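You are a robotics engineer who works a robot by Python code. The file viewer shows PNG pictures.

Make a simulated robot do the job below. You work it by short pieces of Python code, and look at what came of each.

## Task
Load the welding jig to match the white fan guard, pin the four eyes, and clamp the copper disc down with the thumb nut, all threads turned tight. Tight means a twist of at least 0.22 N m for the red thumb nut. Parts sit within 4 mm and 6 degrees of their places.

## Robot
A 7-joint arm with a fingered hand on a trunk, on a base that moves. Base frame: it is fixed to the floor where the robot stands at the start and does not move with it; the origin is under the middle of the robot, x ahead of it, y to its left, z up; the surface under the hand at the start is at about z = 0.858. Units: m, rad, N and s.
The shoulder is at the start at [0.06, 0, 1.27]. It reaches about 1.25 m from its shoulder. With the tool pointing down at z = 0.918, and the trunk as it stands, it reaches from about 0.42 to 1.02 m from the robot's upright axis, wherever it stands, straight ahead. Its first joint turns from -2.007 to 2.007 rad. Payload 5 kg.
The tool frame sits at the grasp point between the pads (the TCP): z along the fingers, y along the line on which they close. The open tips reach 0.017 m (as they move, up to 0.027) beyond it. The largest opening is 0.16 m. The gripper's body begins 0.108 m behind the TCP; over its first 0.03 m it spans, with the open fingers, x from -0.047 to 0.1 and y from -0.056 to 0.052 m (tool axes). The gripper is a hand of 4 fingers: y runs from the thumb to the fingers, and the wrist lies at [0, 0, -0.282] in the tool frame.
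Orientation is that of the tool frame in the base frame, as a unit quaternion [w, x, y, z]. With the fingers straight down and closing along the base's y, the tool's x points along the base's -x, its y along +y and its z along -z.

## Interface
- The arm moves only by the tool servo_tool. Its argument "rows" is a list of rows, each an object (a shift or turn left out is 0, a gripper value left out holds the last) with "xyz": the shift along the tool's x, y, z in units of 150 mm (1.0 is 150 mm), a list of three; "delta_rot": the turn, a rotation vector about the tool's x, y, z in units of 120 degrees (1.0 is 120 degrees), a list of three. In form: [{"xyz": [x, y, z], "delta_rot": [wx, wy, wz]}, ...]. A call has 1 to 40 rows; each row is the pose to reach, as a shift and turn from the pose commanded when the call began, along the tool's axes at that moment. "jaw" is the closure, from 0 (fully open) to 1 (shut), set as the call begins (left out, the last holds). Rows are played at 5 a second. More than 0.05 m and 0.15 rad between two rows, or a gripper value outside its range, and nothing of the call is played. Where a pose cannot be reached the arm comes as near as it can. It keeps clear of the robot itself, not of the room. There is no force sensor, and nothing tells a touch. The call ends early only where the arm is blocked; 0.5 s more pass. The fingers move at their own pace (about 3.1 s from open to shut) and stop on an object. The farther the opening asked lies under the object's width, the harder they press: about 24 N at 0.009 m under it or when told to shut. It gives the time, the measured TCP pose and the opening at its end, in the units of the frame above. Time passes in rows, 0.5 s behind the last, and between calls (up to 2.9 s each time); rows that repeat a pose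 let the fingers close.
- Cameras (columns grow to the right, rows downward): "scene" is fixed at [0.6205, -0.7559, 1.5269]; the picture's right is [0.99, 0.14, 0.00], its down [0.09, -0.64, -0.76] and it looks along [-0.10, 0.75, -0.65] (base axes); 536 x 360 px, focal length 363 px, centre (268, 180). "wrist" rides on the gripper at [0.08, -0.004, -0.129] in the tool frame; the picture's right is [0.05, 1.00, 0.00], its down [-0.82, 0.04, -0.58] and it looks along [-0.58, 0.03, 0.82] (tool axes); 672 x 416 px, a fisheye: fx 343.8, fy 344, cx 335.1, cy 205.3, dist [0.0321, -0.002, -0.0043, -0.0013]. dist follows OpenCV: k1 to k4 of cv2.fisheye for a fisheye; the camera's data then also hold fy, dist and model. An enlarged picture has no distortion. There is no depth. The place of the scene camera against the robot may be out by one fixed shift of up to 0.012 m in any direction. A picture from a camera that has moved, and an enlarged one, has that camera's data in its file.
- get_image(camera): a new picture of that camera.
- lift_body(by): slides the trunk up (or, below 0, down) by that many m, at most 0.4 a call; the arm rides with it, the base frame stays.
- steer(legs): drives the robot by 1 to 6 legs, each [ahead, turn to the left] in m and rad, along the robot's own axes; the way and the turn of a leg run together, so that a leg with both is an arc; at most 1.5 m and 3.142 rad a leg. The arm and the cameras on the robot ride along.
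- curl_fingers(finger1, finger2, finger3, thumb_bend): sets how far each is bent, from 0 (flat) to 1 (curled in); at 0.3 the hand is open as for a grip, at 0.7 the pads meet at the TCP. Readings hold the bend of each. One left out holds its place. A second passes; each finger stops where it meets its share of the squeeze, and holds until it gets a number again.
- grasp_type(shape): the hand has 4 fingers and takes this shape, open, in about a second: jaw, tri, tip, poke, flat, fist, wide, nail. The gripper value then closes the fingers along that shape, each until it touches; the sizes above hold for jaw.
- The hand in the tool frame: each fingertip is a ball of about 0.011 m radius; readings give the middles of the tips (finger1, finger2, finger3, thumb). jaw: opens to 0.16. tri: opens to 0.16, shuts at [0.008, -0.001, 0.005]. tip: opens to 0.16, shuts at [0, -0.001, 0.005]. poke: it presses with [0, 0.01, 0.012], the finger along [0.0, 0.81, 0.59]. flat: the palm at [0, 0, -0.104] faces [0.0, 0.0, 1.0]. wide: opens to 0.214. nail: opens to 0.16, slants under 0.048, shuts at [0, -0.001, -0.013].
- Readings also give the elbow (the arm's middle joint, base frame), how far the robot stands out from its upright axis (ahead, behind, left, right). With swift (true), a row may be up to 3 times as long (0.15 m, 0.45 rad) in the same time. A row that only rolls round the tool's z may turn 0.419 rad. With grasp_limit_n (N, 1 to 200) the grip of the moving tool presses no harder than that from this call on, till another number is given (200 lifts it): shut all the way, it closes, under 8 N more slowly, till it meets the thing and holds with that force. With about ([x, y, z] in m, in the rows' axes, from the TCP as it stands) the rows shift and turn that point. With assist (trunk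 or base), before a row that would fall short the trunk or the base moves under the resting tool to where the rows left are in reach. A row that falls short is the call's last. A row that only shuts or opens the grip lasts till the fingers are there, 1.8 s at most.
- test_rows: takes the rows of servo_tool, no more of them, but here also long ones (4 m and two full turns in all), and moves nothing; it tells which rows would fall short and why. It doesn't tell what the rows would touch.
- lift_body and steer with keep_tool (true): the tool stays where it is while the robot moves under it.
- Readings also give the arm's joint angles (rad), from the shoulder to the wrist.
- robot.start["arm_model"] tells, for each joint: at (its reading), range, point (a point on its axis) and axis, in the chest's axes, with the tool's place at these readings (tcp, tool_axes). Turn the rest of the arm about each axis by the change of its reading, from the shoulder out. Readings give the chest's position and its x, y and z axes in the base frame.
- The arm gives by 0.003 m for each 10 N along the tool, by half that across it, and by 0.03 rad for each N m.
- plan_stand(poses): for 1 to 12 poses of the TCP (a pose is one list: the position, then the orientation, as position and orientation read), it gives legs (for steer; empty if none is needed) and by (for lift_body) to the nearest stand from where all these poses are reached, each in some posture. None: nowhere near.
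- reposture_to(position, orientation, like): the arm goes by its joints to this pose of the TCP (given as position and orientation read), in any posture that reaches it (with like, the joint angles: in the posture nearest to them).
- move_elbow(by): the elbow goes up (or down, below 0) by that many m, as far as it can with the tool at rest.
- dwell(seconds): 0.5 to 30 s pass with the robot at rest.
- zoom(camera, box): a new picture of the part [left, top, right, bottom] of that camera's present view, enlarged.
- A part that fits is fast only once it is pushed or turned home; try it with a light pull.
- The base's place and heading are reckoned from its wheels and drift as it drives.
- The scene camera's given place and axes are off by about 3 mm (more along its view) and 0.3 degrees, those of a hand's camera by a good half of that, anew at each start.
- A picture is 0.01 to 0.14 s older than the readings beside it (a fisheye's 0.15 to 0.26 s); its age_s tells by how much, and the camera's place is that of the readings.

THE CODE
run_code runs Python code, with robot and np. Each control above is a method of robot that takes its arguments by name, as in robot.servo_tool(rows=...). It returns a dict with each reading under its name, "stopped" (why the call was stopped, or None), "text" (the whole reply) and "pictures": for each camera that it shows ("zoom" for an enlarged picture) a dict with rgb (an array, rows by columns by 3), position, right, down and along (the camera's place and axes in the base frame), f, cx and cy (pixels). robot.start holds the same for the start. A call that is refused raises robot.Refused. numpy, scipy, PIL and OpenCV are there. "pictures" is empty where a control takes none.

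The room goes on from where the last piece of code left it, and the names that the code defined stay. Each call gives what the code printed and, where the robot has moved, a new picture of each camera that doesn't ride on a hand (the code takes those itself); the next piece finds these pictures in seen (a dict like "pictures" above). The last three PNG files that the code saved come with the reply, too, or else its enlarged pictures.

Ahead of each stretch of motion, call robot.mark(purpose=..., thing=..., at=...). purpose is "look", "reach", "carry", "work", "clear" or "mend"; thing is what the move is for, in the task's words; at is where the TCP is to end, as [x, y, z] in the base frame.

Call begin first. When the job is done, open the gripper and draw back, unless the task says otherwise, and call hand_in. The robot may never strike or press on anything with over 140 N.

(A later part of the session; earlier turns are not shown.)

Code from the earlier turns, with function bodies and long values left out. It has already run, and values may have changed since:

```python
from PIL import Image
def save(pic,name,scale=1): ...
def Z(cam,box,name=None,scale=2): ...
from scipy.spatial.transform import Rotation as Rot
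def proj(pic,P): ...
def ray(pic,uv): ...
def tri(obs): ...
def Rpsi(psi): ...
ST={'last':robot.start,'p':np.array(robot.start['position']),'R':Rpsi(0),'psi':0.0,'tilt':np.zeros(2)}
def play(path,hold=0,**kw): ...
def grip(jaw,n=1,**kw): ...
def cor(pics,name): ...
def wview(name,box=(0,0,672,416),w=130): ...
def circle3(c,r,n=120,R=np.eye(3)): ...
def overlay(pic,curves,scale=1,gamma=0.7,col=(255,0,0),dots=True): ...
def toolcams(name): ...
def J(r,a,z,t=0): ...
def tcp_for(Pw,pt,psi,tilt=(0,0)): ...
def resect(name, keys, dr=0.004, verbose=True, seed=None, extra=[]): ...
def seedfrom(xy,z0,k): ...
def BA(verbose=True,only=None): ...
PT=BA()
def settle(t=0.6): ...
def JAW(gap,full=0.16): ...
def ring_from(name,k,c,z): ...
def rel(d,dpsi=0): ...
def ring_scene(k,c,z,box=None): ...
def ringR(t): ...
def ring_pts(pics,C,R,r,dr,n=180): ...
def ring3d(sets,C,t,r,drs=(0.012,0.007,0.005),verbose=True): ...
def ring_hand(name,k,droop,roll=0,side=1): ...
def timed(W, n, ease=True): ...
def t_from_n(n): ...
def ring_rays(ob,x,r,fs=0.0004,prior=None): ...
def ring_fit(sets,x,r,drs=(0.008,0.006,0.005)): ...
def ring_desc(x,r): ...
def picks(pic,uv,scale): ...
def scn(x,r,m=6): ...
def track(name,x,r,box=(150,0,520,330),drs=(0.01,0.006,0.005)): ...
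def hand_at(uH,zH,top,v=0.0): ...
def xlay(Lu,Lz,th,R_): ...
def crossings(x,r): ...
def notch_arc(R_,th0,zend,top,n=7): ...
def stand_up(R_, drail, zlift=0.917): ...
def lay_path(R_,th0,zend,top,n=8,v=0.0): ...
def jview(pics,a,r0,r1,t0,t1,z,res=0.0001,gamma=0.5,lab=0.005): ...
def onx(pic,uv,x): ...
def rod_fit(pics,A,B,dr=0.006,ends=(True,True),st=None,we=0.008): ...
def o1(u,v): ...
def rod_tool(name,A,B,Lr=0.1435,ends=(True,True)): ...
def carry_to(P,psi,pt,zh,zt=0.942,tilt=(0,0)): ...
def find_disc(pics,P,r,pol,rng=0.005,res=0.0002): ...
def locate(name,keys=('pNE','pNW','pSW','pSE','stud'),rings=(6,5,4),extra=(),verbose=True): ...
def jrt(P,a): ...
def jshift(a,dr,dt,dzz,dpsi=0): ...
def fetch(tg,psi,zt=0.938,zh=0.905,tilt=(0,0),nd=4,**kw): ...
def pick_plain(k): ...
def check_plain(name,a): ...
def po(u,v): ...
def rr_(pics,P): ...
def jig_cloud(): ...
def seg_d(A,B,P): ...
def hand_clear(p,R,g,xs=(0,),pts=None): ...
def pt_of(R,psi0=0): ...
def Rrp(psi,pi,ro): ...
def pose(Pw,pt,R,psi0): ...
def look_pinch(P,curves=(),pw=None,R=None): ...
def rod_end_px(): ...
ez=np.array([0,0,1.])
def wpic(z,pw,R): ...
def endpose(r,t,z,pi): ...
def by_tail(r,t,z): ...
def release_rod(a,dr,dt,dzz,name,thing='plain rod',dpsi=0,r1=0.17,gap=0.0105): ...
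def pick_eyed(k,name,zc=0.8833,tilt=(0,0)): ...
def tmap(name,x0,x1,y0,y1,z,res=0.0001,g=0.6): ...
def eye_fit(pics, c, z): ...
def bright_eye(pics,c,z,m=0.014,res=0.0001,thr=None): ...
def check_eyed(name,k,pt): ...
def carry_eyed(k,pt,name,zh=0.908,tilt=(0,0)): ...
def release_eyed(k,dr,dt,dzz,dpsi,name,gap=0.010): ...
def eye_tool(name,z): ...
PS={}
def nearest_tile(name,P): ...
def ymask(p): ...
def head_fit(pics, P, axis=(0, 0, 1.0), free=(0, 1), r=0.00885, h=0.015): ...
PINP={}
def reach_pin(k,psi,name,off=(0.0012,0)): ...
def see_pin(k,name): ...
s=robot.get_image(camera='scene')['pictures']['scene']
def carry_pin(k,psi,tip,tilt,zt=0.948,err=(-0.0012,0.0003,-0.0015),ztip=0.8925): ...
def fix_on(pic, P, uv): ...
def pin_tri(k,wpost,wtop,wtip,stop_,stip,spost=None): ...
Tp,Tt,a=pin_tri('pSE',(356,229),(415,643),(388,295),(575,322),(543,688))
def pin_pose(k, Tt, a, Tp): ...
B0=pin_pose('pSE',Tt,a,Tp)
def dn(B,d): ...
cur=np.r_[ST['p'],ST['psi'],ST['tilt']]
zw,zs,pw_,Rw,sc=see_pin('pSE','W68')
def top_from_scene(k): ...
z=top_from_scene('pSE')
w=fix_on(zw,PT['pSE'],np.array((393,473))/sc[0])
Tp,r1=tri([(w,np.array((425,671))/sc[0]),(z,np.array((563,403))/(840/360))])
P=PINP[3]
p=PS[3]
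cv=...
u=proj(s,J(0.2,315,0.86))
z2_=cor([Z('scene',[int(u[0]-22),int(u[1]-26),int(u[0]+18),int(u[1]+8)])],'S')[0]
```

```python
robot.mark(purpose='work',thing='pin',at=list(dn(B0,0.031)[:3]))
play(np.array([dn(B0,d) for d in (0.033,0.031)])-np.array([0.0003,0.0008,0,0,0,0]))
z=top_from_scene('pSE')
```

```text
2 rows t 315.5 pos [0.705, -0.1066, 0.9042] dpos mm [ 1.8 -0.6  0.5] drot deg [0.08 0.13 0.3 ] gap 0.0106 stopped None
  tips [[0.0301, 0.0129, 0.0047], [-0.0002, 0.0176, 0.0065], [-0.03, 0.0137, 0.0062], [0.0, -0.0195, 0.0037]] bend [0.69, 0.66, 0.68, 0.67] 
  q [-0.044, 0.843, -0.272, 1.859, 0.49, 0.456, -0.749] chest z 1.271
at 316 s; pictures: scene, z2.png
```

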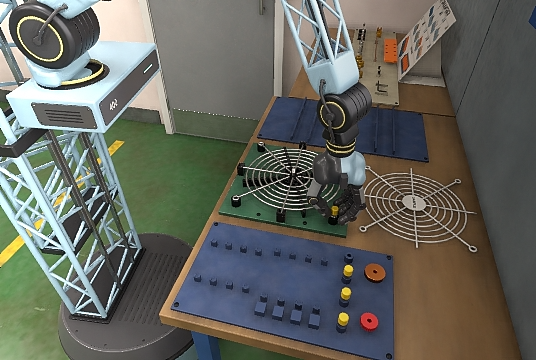

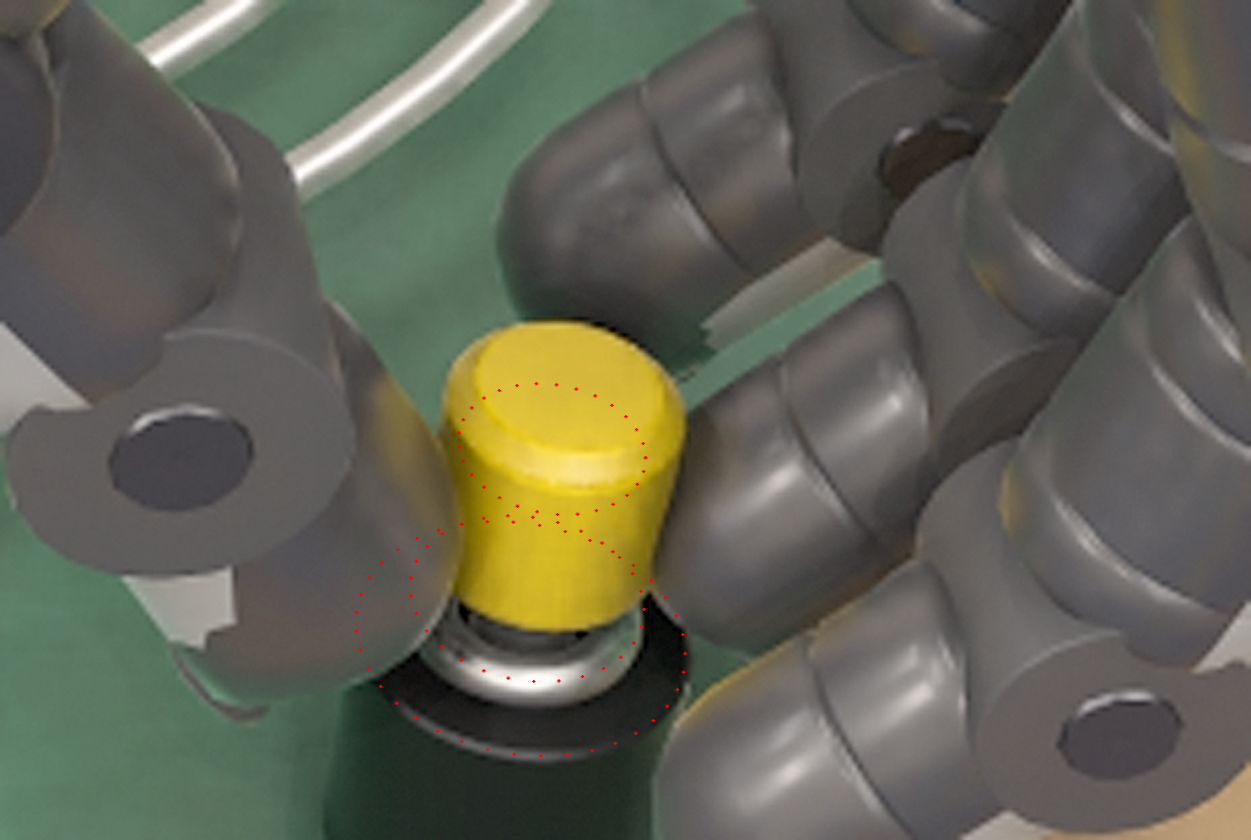

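```python
robot.mark(purpose='clear',thing='pin',at=list(ST['p']))
grip(JAW(0.030),2)
settle(0.5)
zw,zs,pw_,Rw,sc=see_pin('pSE','W69')
z=top_from_scene('pSE');print(proj(zw,PT['pSE'])*sc[0])
```

```text
2 rows t 317.1 pos [0.7049, -0.1067, 0.9043] dpos mm [ 1.7 -0.7  0.6] drot deg [0.08 0.13 0.3 ] gap 0.0291 stopped None
  tips [[0.0297, 0.0248, 0.006], [0.0001, 0.0255, 0.0073], [-0.0297, 0.0249, 0.0056], [-0.0004, -0.0284, 0.0039]] bend [0.63, 0.62, 0.63, 0.63] 
  q [-0.044, 0.843, -0.272, 1.859, 0.49, 0.456, -0.747] chest z 1.271
settled t 317.6 pos [0.7049, -0.1067, 0.9043] dpos mm [ 1.7 -0.7  0.6] drot deg [0.08 0.13 0.3 ] gap 0.0293 stopped None
  tips [[0.0297, 0.0248, 0.006], [0.0001, 0.0255, 0.0073], [-0.0297, 0.0262, 0.0062], [-0.0004, -0.0284, 0.0039]] bend [0.63, 0.62, 0.62, 0.63] 
  q [-0.044, 0.843, -0.272, 1.859, 0.49, 0.456, -0.747] chest z 1.271
W69 35 mount vs reading [ 0.0811 -0.006  -0.1298] vs cmd [ 0.0798 -0.0039 -0.1305]
  ring pts 47 res mm [] tool minus cmd mm [ 0.2  0.9 -0.5] rot [0.08 0.29 0.26]
scales (1.25, 2.3333333333333335)
[377.2806361  431.56291499]
at 318 s; pictures: scene, w.png, z1.png, z2.png
```

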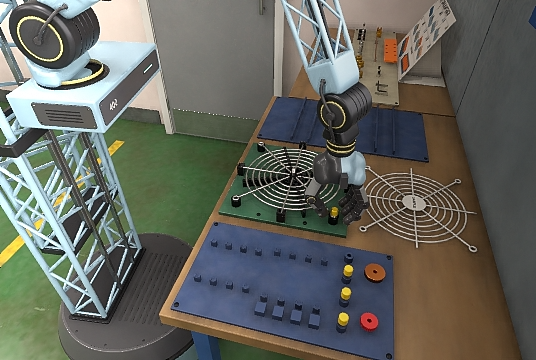

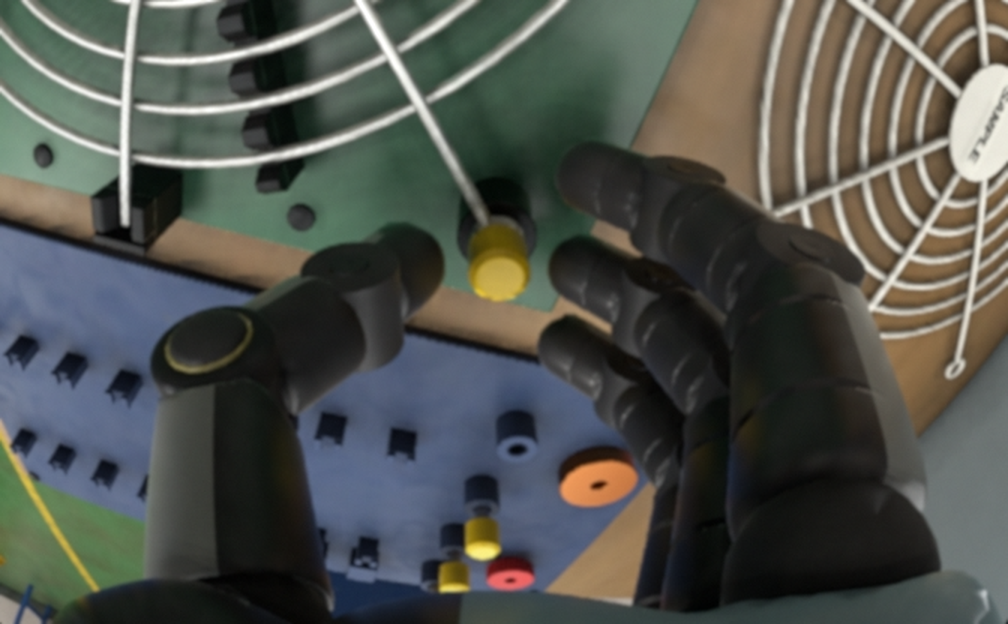

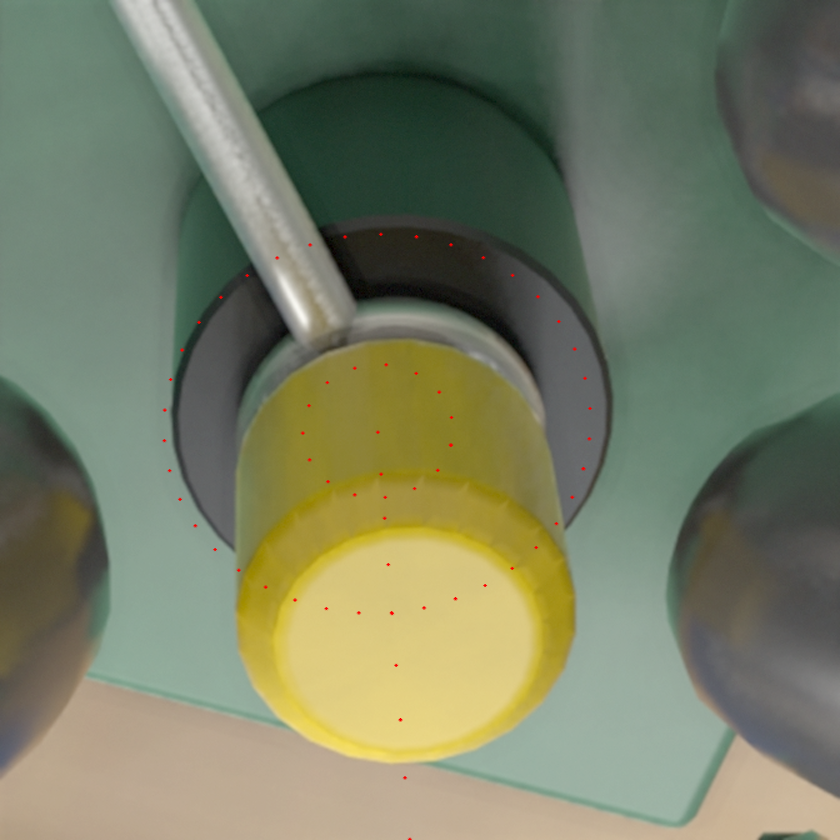

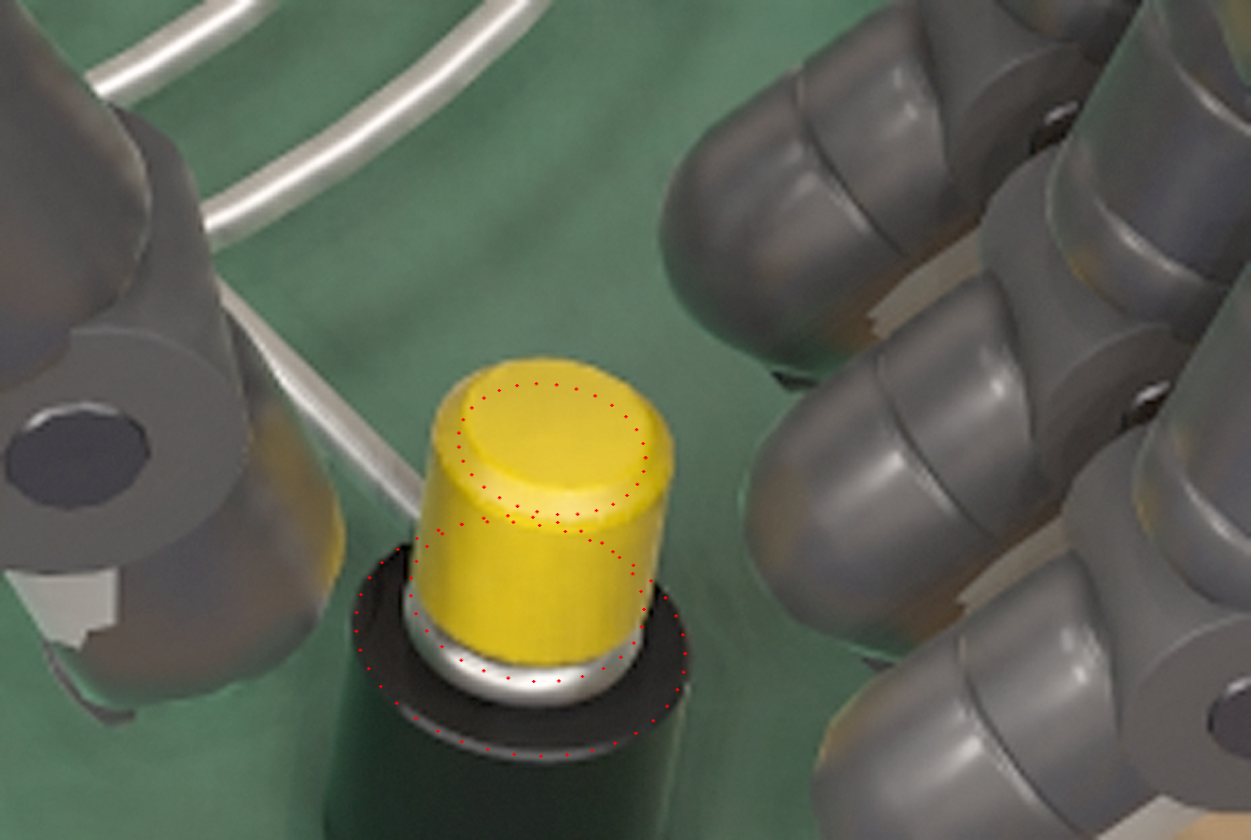

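```python
TP=(-3.2,0)
def get_pin(k,psi,name):
    Pp=PINP[k]+np.array([0.0010,0,0.001]);c=tcp_for(Pp-[0,0,0.0070],(0,0.0008,0.005),psi,TP)
    robot.mark(purpose='reach',thing='pin',at=list(c))
    r=fetch(c,psi,zt=0.945,zh=0.924,tilt=TP,jaw=JAW(0.030),grasp_limit_n=15)
    z=toolcams([Z('wrist',[280,115,390,225])])[0];ax=ST['R'].T@ez
    zt0=(ST['R'].T@(Pp-np.array(ST['last']['position'])+[0,0,0.0007]))[2]
    Q,b,m=head_fit([z],(0,0,zt0),ax,h=0.017);print('head top in tool',np.round(Q,4),round(b,2),round(m,2))
    assert abs(Q[0])<0.004 and abs(Q[1])<0.004
    if abs(Q[0])>0.0013: play(timed([rel((Q[0],Q[1]-0.001,0))],1));Q[0]=0
    r=grip(JAW(0.010),2,grasp_limit_n=15);assert 0.009<r['finger_gap']<0.02
    return np.array([Q[0],-0.0013,Q[2]+0.0416])
def see_pin(k,name,sbox=(-14,-16,14,14)):
    f=wview(name,w=110);save(f,'w.png',1.2)
    o,pw_,Rw=locate(name,keys=['stud'],verbose=False)
    zw=Z('wrist',[295,110,375,210]);zw=wpic(zw,pw_,Rw)
    s=robot.get_image(camera='scene')['pictures']['scene'];u=proj(s,PT[k]+[0,0,0.02])
    zs=cor([Z('scene',[int(u[0]+sbox[0]),int(u[1]+sbox[1]),int(u[0]+sbox[2]),int(u[1]+sbox[3])])],'S')[0]
    cv=[circle3(PT[k],0.0044,16),circle3(PT[k],0.0128,40),np.linspace(PT[k],PT[k]+[0,0,0.05],11)]
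    sc=840/zw['rgb'].shape[0],840/zs['rgb'].shape[0]
    Image.fromarray(overlay(zw,cv,sc[0],0.6)).save('z1.png');Image.fromarray(overlay(zs,cv,sc[1],0.7)).save('z2.png')
    print('post px wrist',np.round(proj(zw,PT[k])*sc[0]),'scene',np.round(proj(zs,PT[k])*sc[1]))
    return zw,zs,pw_,Rw,sc
tip=get_pin(2,-92,'W70')
carry_pin('pNE',-96,tip,TP,zt=0.955,ztip=0.8955)
zw,zs,pw_,Rw,sc=see_pin('pNE','W71')
```

```text
12 rows t 320.2 pos [0.7322, -0.2738, 0.8989] dpos mm [ 0.5 -1.5 -1.5] drot deg [ 0.04 -0.02 -0.06] gap 0.0293 stopped None
  tips [[0.0297, 0.0248, 0.006], [0.0001, 0.0255, 0.0073], [-0.0297, 0.0262, 0.0062], [-0.0004, -0.0284, 0.0039]] bend [0.63, 0.62, 0.62, 0.63] 
  q [0.161, 0.941, -0.328, 1.648, 0.517, 0.588, -0.75] chest z 1.2707
head top in tool [ 0.0012  0.0008 -0.0043] 0.7 0.7
2 rows t 321.8 pos [0.7322, -0.2735, 0.8993] dpos mm [ 0.5 -1.2 -1.1] drot deg [ 0.2  -0.03 -0.06] gap 0.0125 stopped None
  tips [[0.0294, 0.0121, 0.0043], [0.0, 0.0206, 0.0072], [-0.03, 0.0127, 0.0054], [0.0006, -0.0161, 0.0033]] bend [0.7, 0.65, 0.7, 0.67] 
  q [0.161, 0.941, -0.328, 1.649, 0.518, 0.588, -0.752] chest z 1.2707
17 rows t 325.7 pos [0.7315, 0.1477, 0.9343] dpos mm [-1.1  0.4 -0.1] drot deg [0.2  0.07 0.16] gap 0.0114 stopped None
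  tips [[0.0297, 0.0144, 0.0048], [0.0002, 0.0176, 0.0066], [-0.0303, 0.0142, 0.006], [-0.0001, -0.0192, 0.0039]] bend [0.68, 0.66, 0.68, 0.67] 
  q [-0.536, 0.862, -0.426, 1.77, 0.572, 0.579, -0.124] chest z 1.2711
settled t 326.2 pos [0.7317, 0.1479, 0.9341] dpos mm [-0.9  0.6 -0.3] drot deg [0.2  0.08 0.  ] gap 0.0115 stopped None
  tips [[0.0297, 0.0144, 0.0048], [0.0002, 0.0176, 0.0066], [-0.0309, 0.0145, 0.0061], [-0.0001, -0.0192, 0.0039]] bend [0.68, 0.66, 0.68, 0.67] 
  q [-0.536, 0.862, -0.426, 1.768, 0.572, 0.579, -0.124] chest z 1.2711
W71 35 mount vs reading [ 0.0796 -0.0046 -0.1294] vs cmd [ 0.0799 -0.0052 -0.1293]
  ring pts 189 res mm [] tool minus cmd mm [-1.3  0.9 -1.5] rot [0.1  0.3  0.15]
post px wrist [371. 231.] scene [521. 715.]
at 326 s; pictures: scene, w.png, z1.png, z2.png
```

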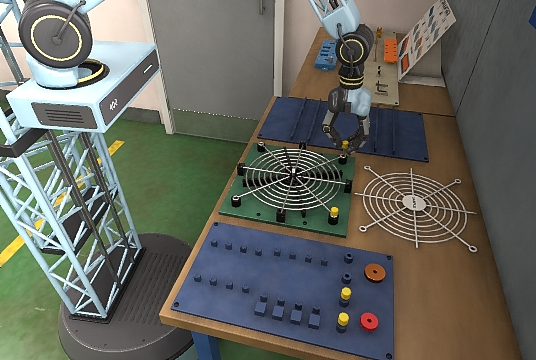

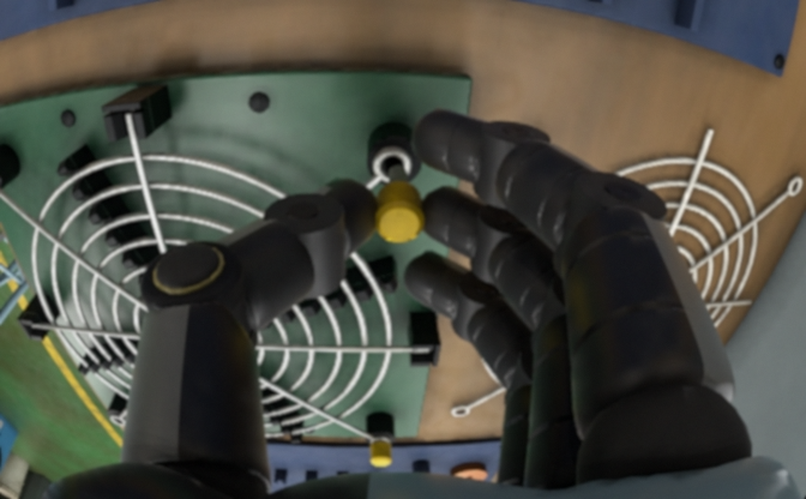

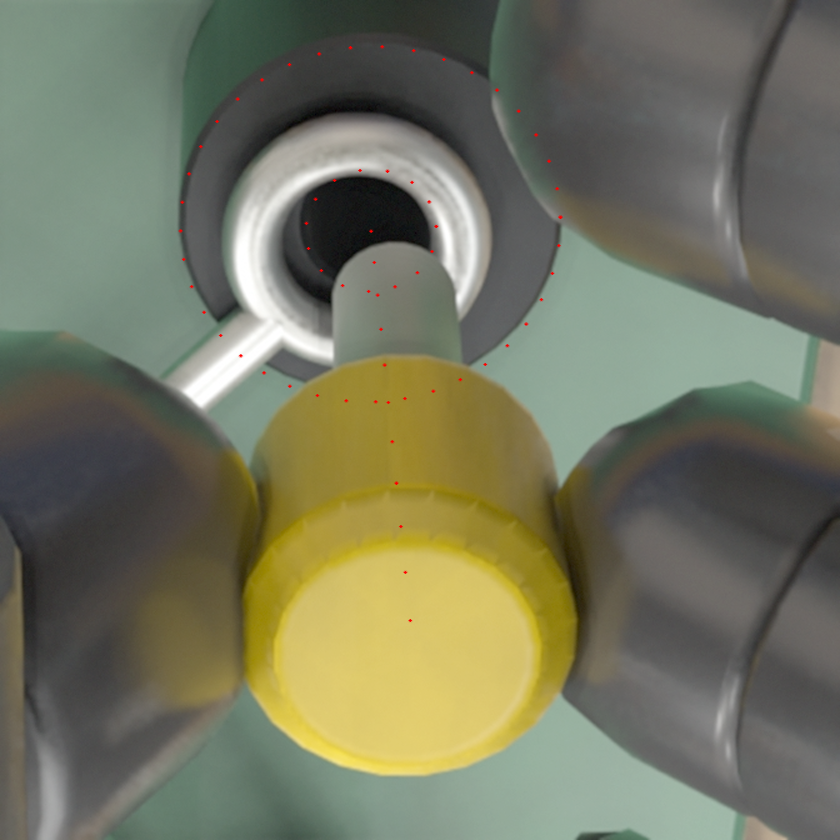

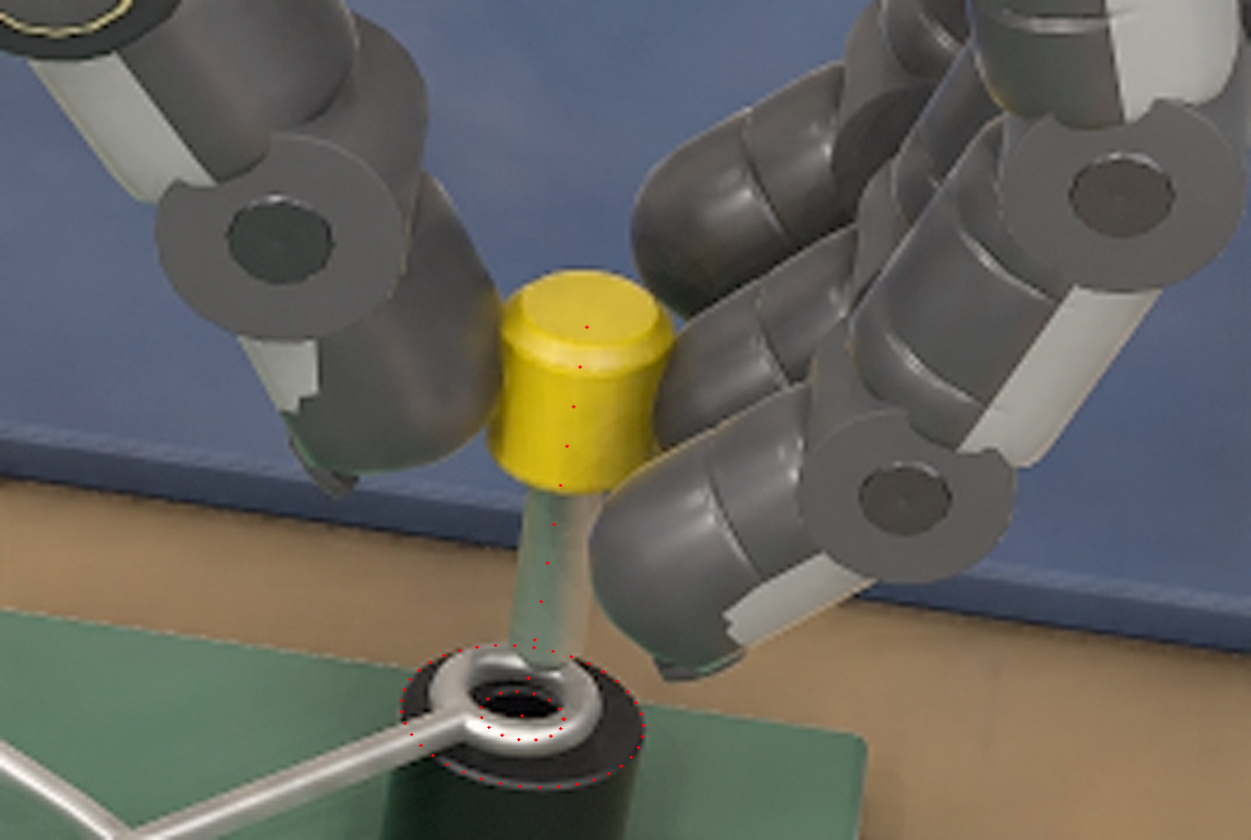

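```python
Tp,Tt,a=pin_tri('pNE',(370,221),(408,655),(395,303),(589,306),(546,631))
def insert_pin(k,Tp,Tt,a):
    B=pin_pose(k,Tt,a,Tp);cur=np.r_[ST['p'],ST['psi'],ST['tilt']];print(np.round(B-cur,4));assert np.linalg.norm((B-cur)[:2])<0.007
    h=Tt[2]-PT[k][2];D=Tp[2]-0.9070
    robot.mark(purpose='work',thing='pin',at=list(dn(B,D)[:3]))
    play(np.array([dn((cur+B)/2,0.0004),dn(B,0.0015),dn(B,h-0.008),dn(B,h-0.004),dn(B,h),dn(B,h+0.0045),dn(B,h+0.010),dn(B,D-0.004),dn(B,D-0.001),dn(B,D)]))
    z=top_from_scene(k);zw=Z('wrist',[295,110,375,210]);save(zw,'z1.png',1.25);return B
B0=insert_pin('pNE',Tp,Tt,a)
```

```text
top-post mm [-0.2 -1.  53.1] [0.06 0.06] tip-post [ 1.1 -0.6 11.6] [0.03 0.03] len 41.6
axis lean (level tool x,y) deg [-0.6 -1.7] top in tool [-0.0004  0.0011 -0.0042] tip in tool [-0.0001  0.0001  0.0373]
[ 0.0001  0.0009  0.      0.017   1.6937 -0.6077]
10 rows t 328.5 pos [0.7314, 0.1482, 0.9035] dpos mm [-1.4 -0.1 -0.7] drot deg [-0.14  0.21  0.02] gap 0.0115 stopped None
  tips [[0.0297, 0.0144, 0.0048], [0.0002, 0.0176, 0.0066], [-0.0309, 0.0145, 0.0061], [-0.0001, -0.0192, 0.0039]] bend [0.68, 0.66, 0.68, 0.67] 
  q [-0.518, 0.916, -0.405, 1.737, 0.576, 0.581, -0.12] chest z 1.2711
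at 329 s; pictures: scene, z2.png, z1.png
```

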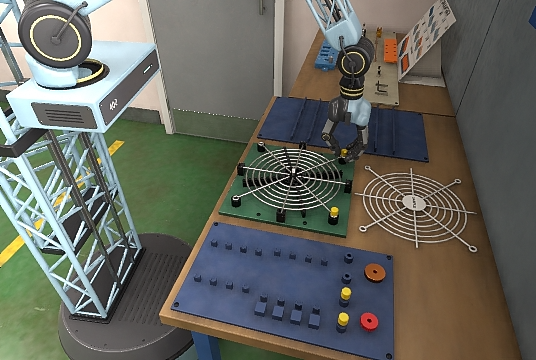

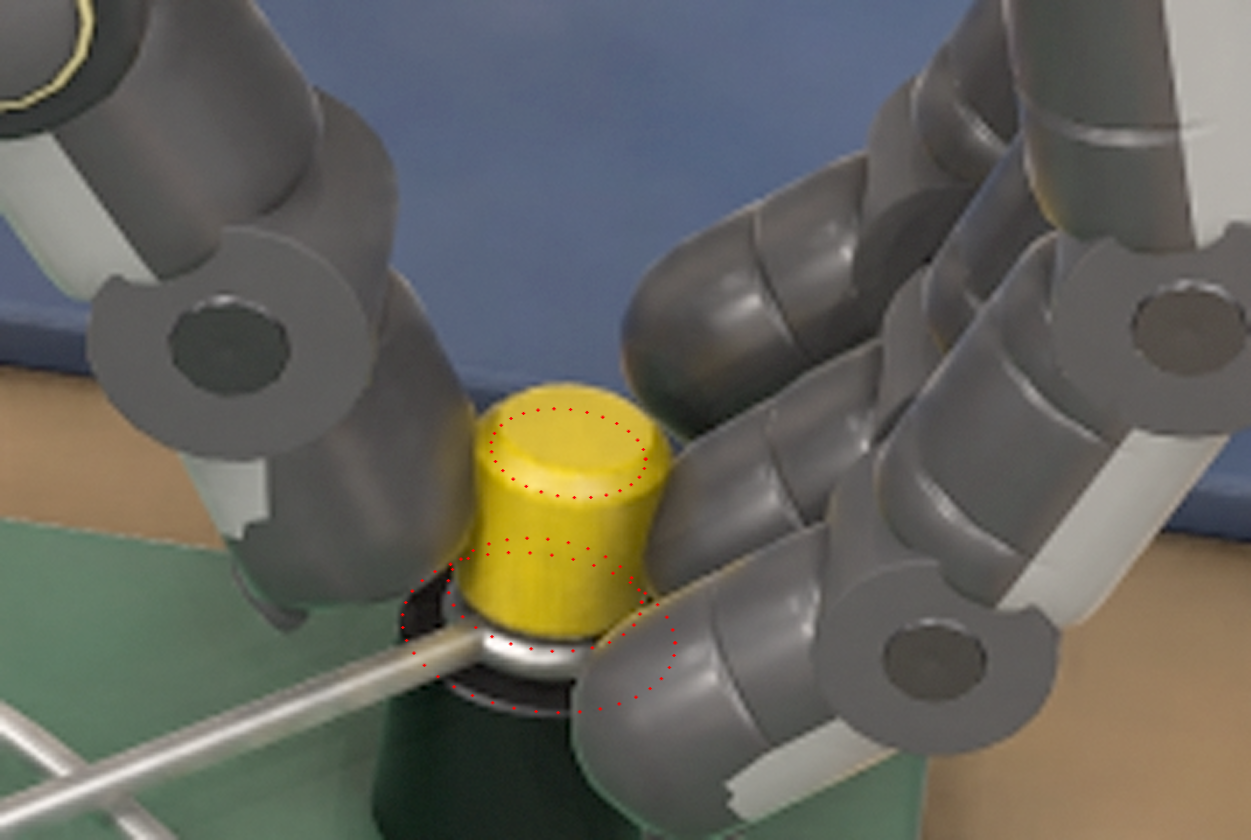

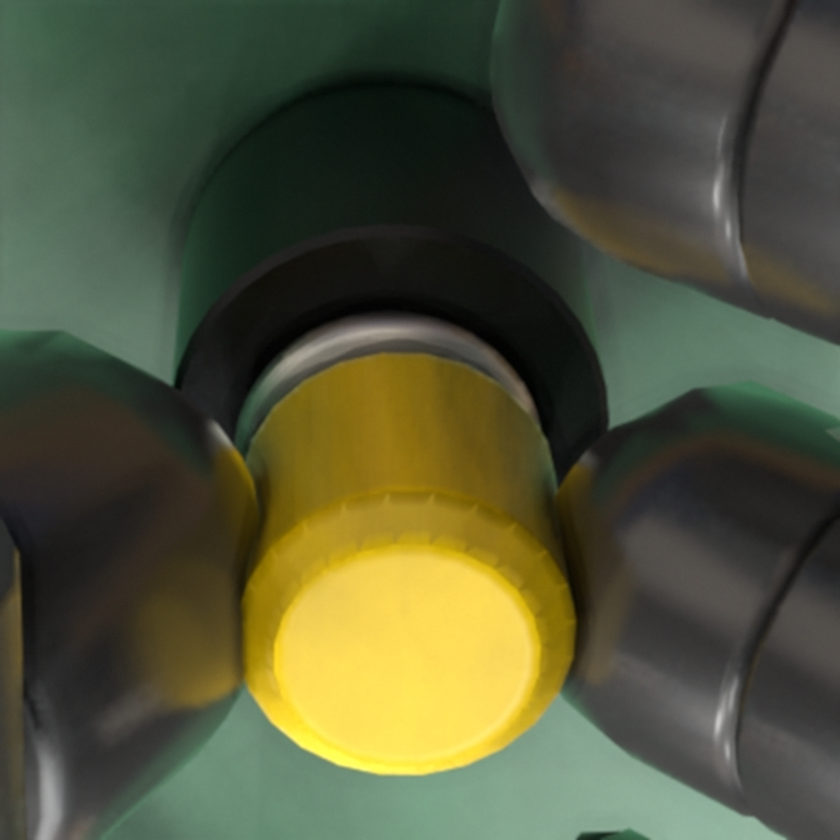

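```python
TP=(-2.4,0)
robot.mark(purpose='clear',thing='pin',at=list(ST['p']))
grip(JAW(0.030),1)
tip=get_pin(3,-98,'W72');tip[1]=-0.0006
carry_pin('pSW',-136,tip,TP,zt=0.958,ztip=0.8958)
zw,zs,pw_,Rw,sc=see_pin('pSW','W73')
```

```text
1 rows t 330.0 pos [0.7315, 0.1483, 0.9032] dpos mm [-1.3  0.  -1. ] drot deg [-0.14  0.21 -0.14] gap 0.0281 stopped None
  tips [[0.0301, 0.0246, 0.0061], [-0.0002, 0.0249, 0.0064], [-0.029, 0.0251, 0.0062], [0.0004, -0.0264, 0.0056]] bend [0.63, 0.63, 0.63, 0.63] 
  q [-0.518, 0.916, -0.405, 1.737, 0.576, 0.579, -0.12] chest z 1.2711
19 rows t 334.1 pos [0.7258, -0.3271, 0.9] dpos mm [ 0.1 -0.4 -0.5] drot deg [-0.12 -0.06 -0.14] gap 0.0288 stopped None
  tips [[0.0304, 0.0259, 0.0058], [-0.0002, 0.0249, 0.0064], [-0.0305, 0.0253, 0.0075], [0.0007, -0.0271, 0.0054]] bend [0.63, 0.63, 0.63, 0.63] 
  q [0.209, 0.974, -0.37, 1.587, 0.545, 0.642, -0.724] chest z 1.2708
head top in tool [ 0.0002  0.0013 -0.0032] 0.34 0.34
2 rows t 335.6 pos [0.7261, -0.327, 0.9002] dpos mm [ 0.4 -0.3 -0.3] drot deg [-0.12 -0.07 -0.05] gap 0.0129 stopped None
  tips [[0.0298, 0.011, 0.0033], [-0.0005, 0.02, 0.0067], [-0.0301, 0.0112, 0.0041], [0.0001, -0.0157, 0.0034]] bend [0.7, 0.65, 0.7, 0.67] 
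  q [0.209, 0.974, -0.37, 1.588, 0.545, 0.641, -0.726] chest z 1.2708
16 rows t 339.4 pos [0.4504, -0.0745, 0.9353] dpos mm [-0.4  0.4 -0.4] drot deg [0.04 0.03 0.06] gap 0.0101 stopped None
  tips [[0.0304, 0.0124, 0.0055], [-0.0002, 0.0191, 0.0068], [-0.03, 0.0117, 0.0057], [-0.0003, -0.0186, 0.0036]] bend [0.69, 0.66, 0.69, 0.67] 
  q [-0.037, 0.567, -0.227, 2.489, 0.976, 0.117, -0.321] chest z 1.2694
settled t 339.9 pos [0.4508, -0.0744, 0.9355] dpos mm [-0.   0.5 -0.2] drot deg [-0.01  0.14  0.06] gap 0.01 stopped None
  tips [[0.0305, 0.0144, 0.0058], [-0.0002, 0.0191, 0.0068], [-0.0298, 0.0139, 0.0064], [-0.0001, -0.0189, 0.0043]] bend [0.68, 0.66, 0.68, 0.67] 
  q [-0.035, 0.565, -0.227, 2.489, 0.976, 0.117, -0.321] chest z 1.2694
W73 35 mount vs reading [ 0.0795 -0.0034 -0.1302] vs cmd [ 0.0795 -0.0037 -0.1301]
  ring pts 38 res mm [] tool minus cmd mm [-1.1 -0.  -1.9] rot [0.1  0.24 0.13]
post px wrist [377. 227.] scene [564. 737.]
at 340 s; pictures: scene, w.png, z1.png, z2.png
```

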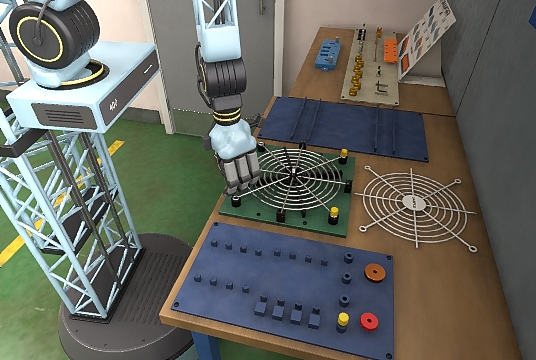

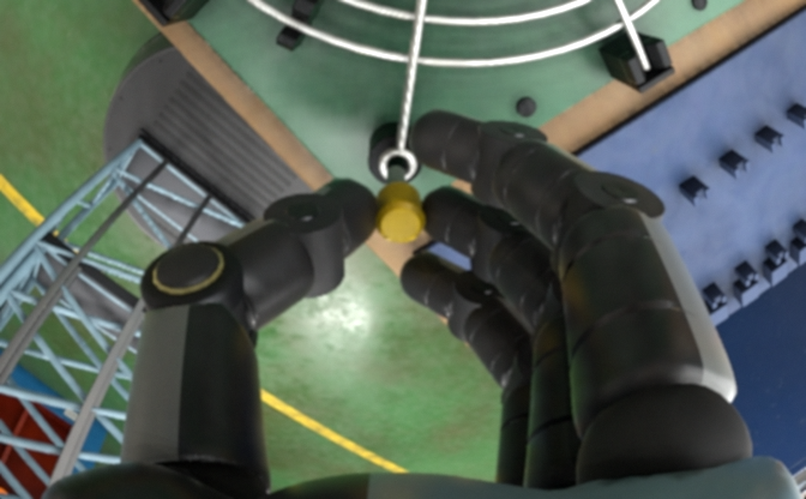

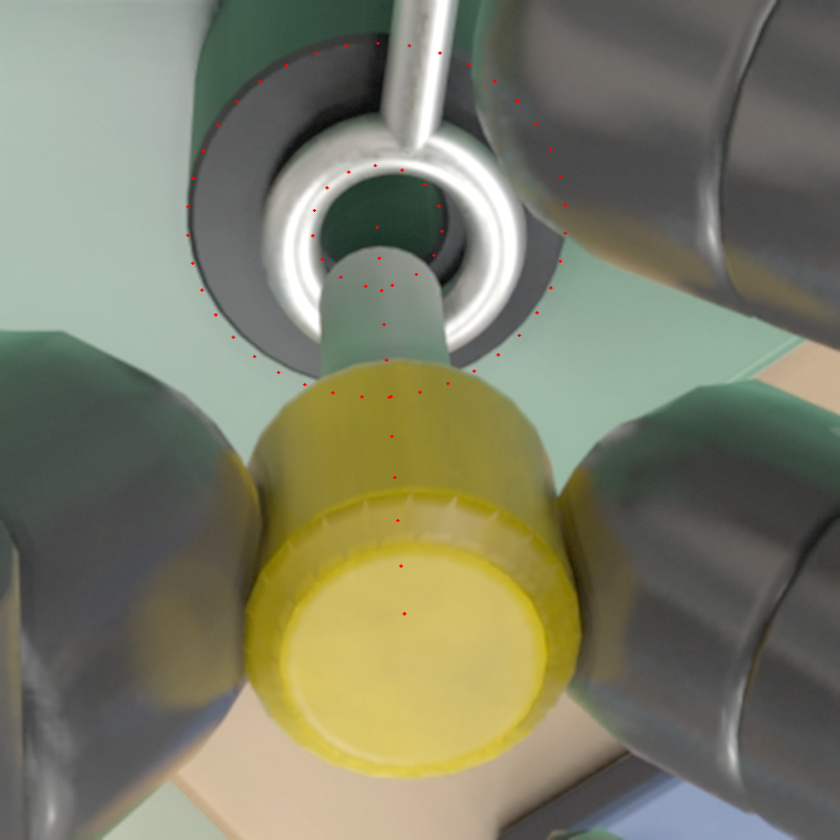

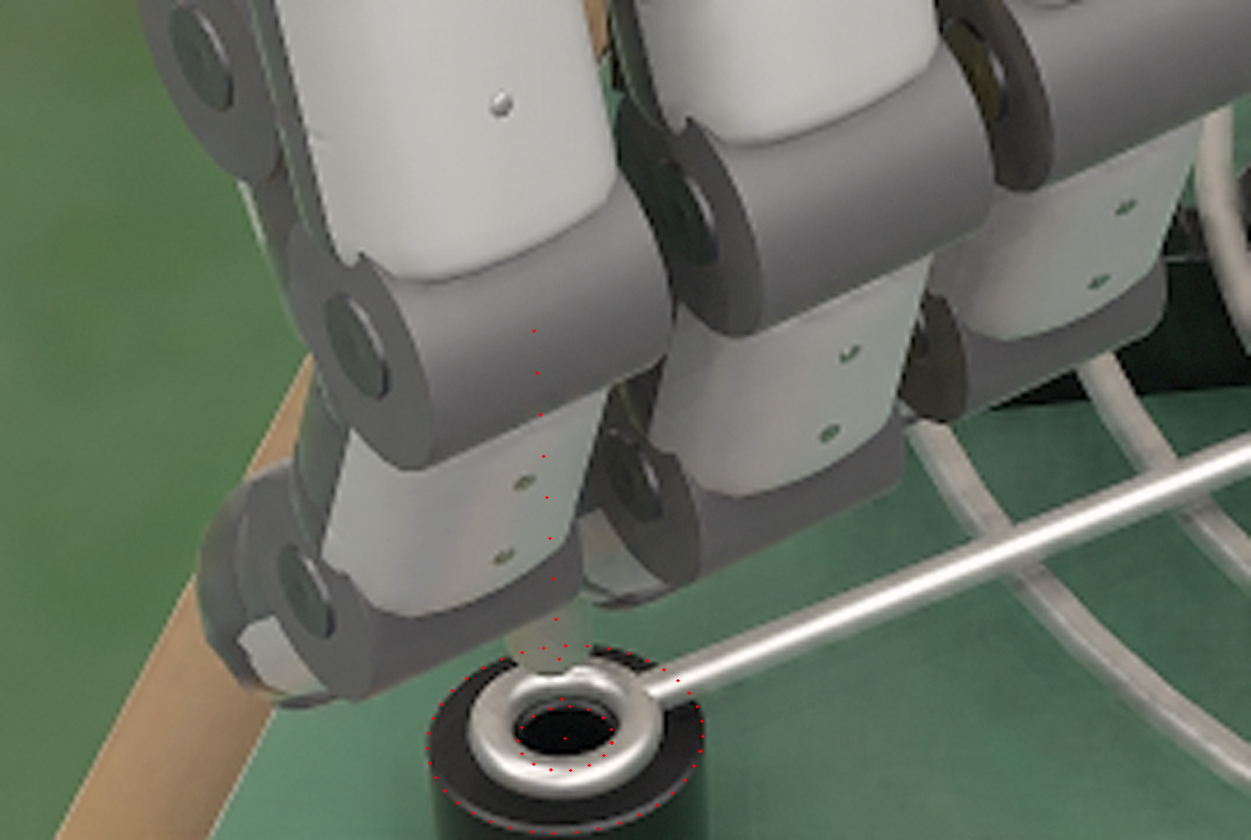

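```python
def pin_tri2(k,wpost,wtop,wtip,stip):
    w=fix_on(zw,PT[k],np.array(wpost)/sc[0]);Tt,r2=tri([(w,np.array(wtip)/sc[0]),(zs,np.array(stip)/sc[1])])
    d=ray(w,np.array(wtop)/sc[0]);ts=np.linspace(0.13,0.17,801);Qs=w['position']+ts[:,None]*d;Tp=Qs[np.abs(np.linalg.norm(Qs-Tt,axis=1)-0.0416).argmin()]
    a=(Tp-Tt)/np.linalg.norm(Tp-Tt);print('top-post mm',np.round((Tp-PT[k])*1e3,1),'tip-post',np.round((Tt-PT[k])*1e3,1),np.round(r2*1e3,2))
    print('lean',np.round(np.degrees((Rpsi(ST['psi']).T@a)[:2]),1),'top in tool',np.round(Rw.T@(Tp-pw_),4),'tip in tool',np.round(Rw.T@(Tt-pw_),4));return Tp,Tt,a
Tp,Tt,a=pin_tri2('pSW',(377,218),(414,657),(381,307),(549,631))
assert abs(Tp[2]-PT['pSW'][2]-0.054)<0.003 and np.degrees(np.arccos(a[2]))<5
B0=insert_pin('pSW',Tp,Tt,a)
```

```text
top-post mm [ 0.  -0.4 54.9] tip-post [-0.5 -0.1 13.3] [0.2 0.2]
lean [0.2 0.8] top in tool [ 0.0001  0.0013 -0.0051] tip in tool [-0.0002 -0.001   0.0364]
[ 0.      0.0004  0.     -0.0034 -0.7998  0.1609]
10 rows t 342.2 pos [0.4515, -0.0738, 0.9048] dpos mm [0.7 0.7 1. ] drot deg [ 0.18 -0.02  0.05] gap 0.0103 stopped None
  tips [[0.0305, 0.0144, 0.0058], [-0.0002, 0.0191, 0.0068], [-0.0298, 0.0139, 0.0064], [-0.0002, -0.0188, 0.0038]] bend [0.68, 0.66, 0.68, 0.67] 
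  q [0.171, 0.637, 0.002, 2.48, 0.995, -0.037, -0.36] chest z 1.2694
at 342 s; pictures: scene, z2.png, z1.png
```

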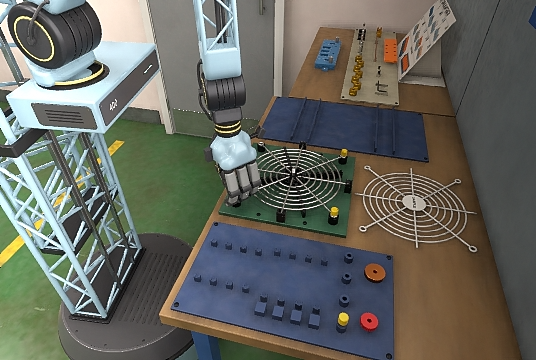

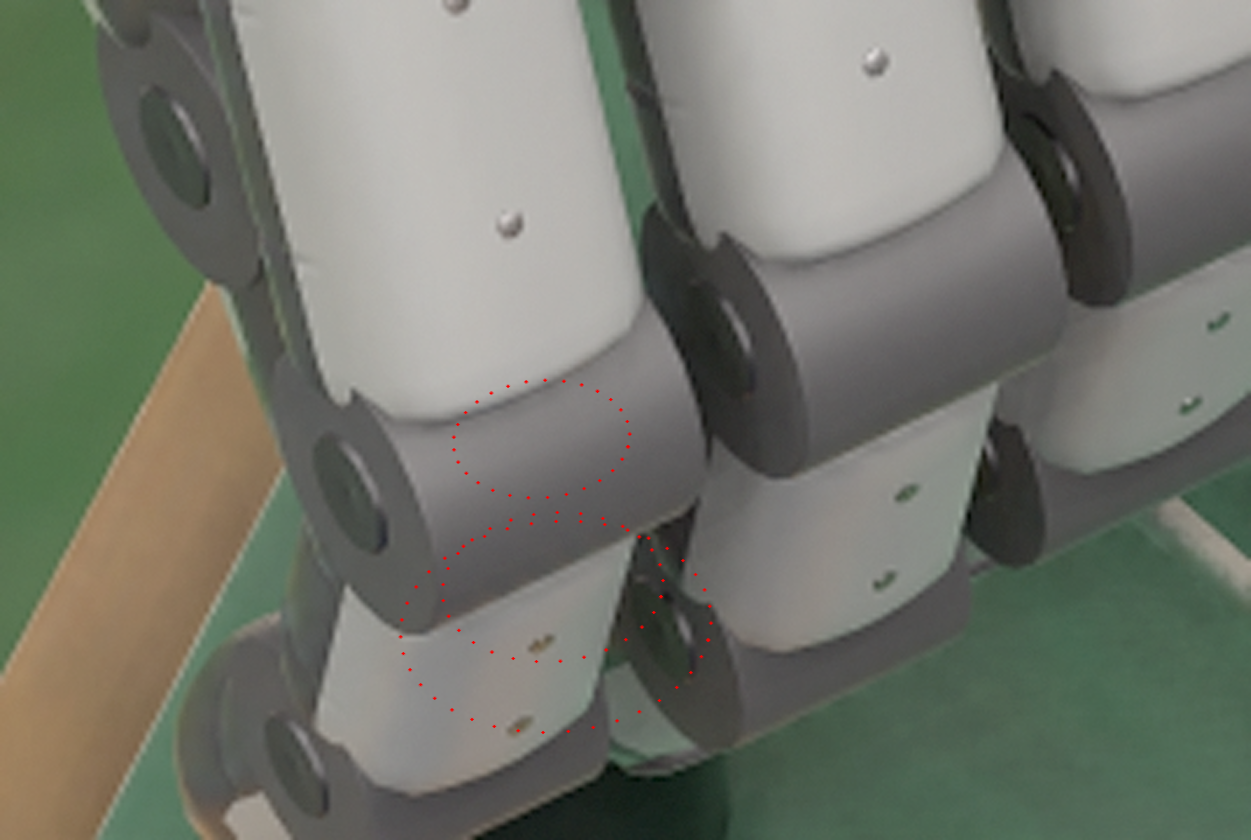

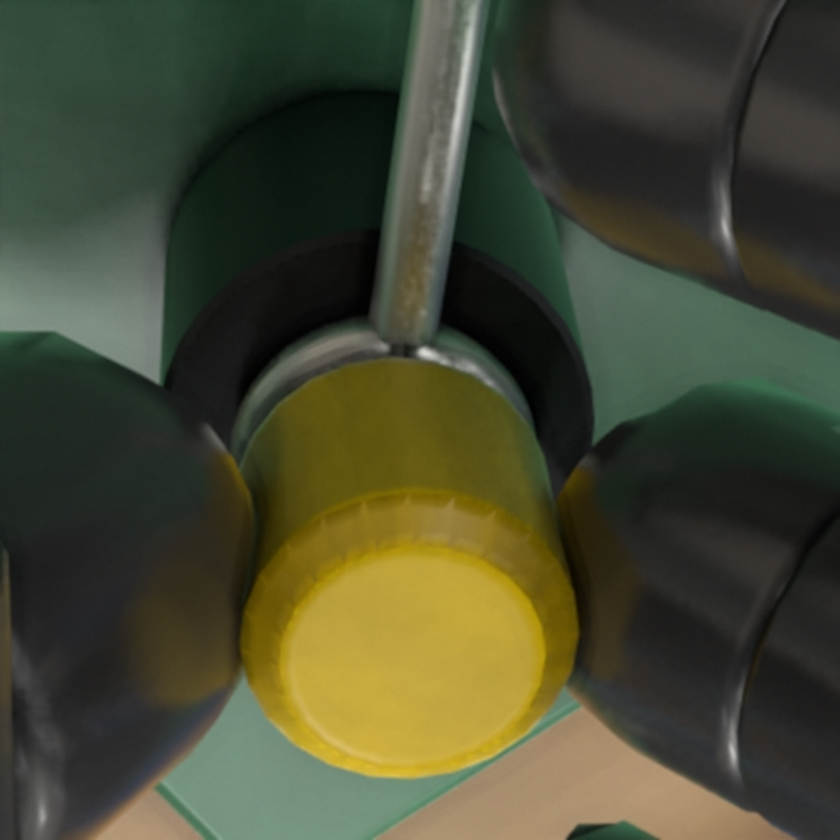

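```python
robot.mark(purpose='clear',thing='pin',at=list(ST['p']))
grip(JAW(0.030),1)
TP=(-2.8,0)
tip=get_pin(4,-92,'W74');tip[1]=-0.0008;tip[2]-=0.001
carry_pin('pNW',-42,tip,TP,zt=0.960,ztip=0.8958)
zw,zs,pw_,Rw,sc=see_pin('pNW','W75')
```

```text
1 rows t 343.6 pos [0.4514, -0.0736, 0.9047] dpos mm [0.6 0.9 0.9] drot deg [0.24 0.13 0.06] gap 0.0285 stopped None
  tips [[0.0297, 0.0255, 0.0073], [-0.0001, 0.0259, 0.0053], [-0.0306, 0.0262, 0.0071], [0.0008, -0.0282, 0.0046]] bend [0.62, 0.62, 0.62, 0.63] 
  q [0.171, 0.637, 0.003, 2.48, 0.995, -0.037, -0.36] chest z 1.2694
17 rows t 347.4 pos [0.7188, -0.3836, 0.8998] dpos mm [-0.5 -1.1 -0.7] drot deg [-0.12  0.22 -0.13] gap 0.0289 stopped None
  tips [[0.0297, 0.0255, 0.0073], [-0.0001, 0.0259, 0.0053], [-0.0306, 0.0262, 0.0071], [0.0008, -0.0282, 0.0046]] bend [0.62, 0.62, 0.62, 0.63] 
  q [0.328, 0.99, -0.316, 1.52, 0.48, 0.667, -0.848] chest z 1.2695
head top in tool [ 0.0002  0.0011 -0.0033] 0.35 0.35
2 rows t 348.7 pos [0.719, -0.3837, 0.8997] dpos mm [-0.3 -1.2 -0.8] drot deg [-0.28  0.22 -0.05] gap 0.0143 stopped None
  tips [[0.0298, 0.0139, 0.0035], [-0.0002, 0.0202, 0.0066], [-0.0294, 0.013, 0.0044], [0.0, -0.0161, 0.0027]] bend [0.69, 0.65, 0.69, 0.67] 
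  q [0.328, 0.99, -0.316, 1.52, 0.48, 0.665, -0.85] chest z 1.2695
21 rows t 353.4 pos [0.4814, 0.1768, 0.9332] dpos mm [ 1.1  0.2 -1.4] drot deg [-0.05  0.24 -0.16] gap 0.0116 stopped None
  tips [[0.0297, 0.0155, 0.0054], [-0.0004, 0.0178, 0.0062], [-0.0297, 0.0148, 0.0056], [-0.0004, -0.0183, 0.0041]] bend [0.68, 0.66, 0.68, 0.67] 
  q [-0.426, 0.595, -0.049, 2.358, 0.342, 0.155, -0.791] chest z 1.2699
settled t 353.9 pos [0.4814, 0.1767, 0.9335] dpos mm [ 1.1  0.1 -1.1] drot deg [-0.05  0.24 -0.16] gap 0.0116 stopped None
  tips [[0.0297, 0.0155, 0.0054], [-0.0004, 0.0178, 0.0062], [-0.0297, 0.0148, 0.0056], [-0.0004, -0.0183, 0.0041]] bend [0.68, 0.66, 0.68, 0.67] 
  q [-0.424, 0.595, -0.047, 2.36, 0.342, 0.155, -0.791] chest z 1.2698
W75 35 mount vs reading [ 0.0821 -0.0039 -0.1297] vs cmd [ 0.0808 -0.0035 -0.129 ]
  ring pts 74 res mm [0.63] tool minus cmd mm [-1.3  0.6 -1.7] rot [0.03 0.46 0.  ]
post px wrist [372. 240.] scene [577. 715.]
at 354 s; pictures: scene, w.png, z1.png, z2.png
```

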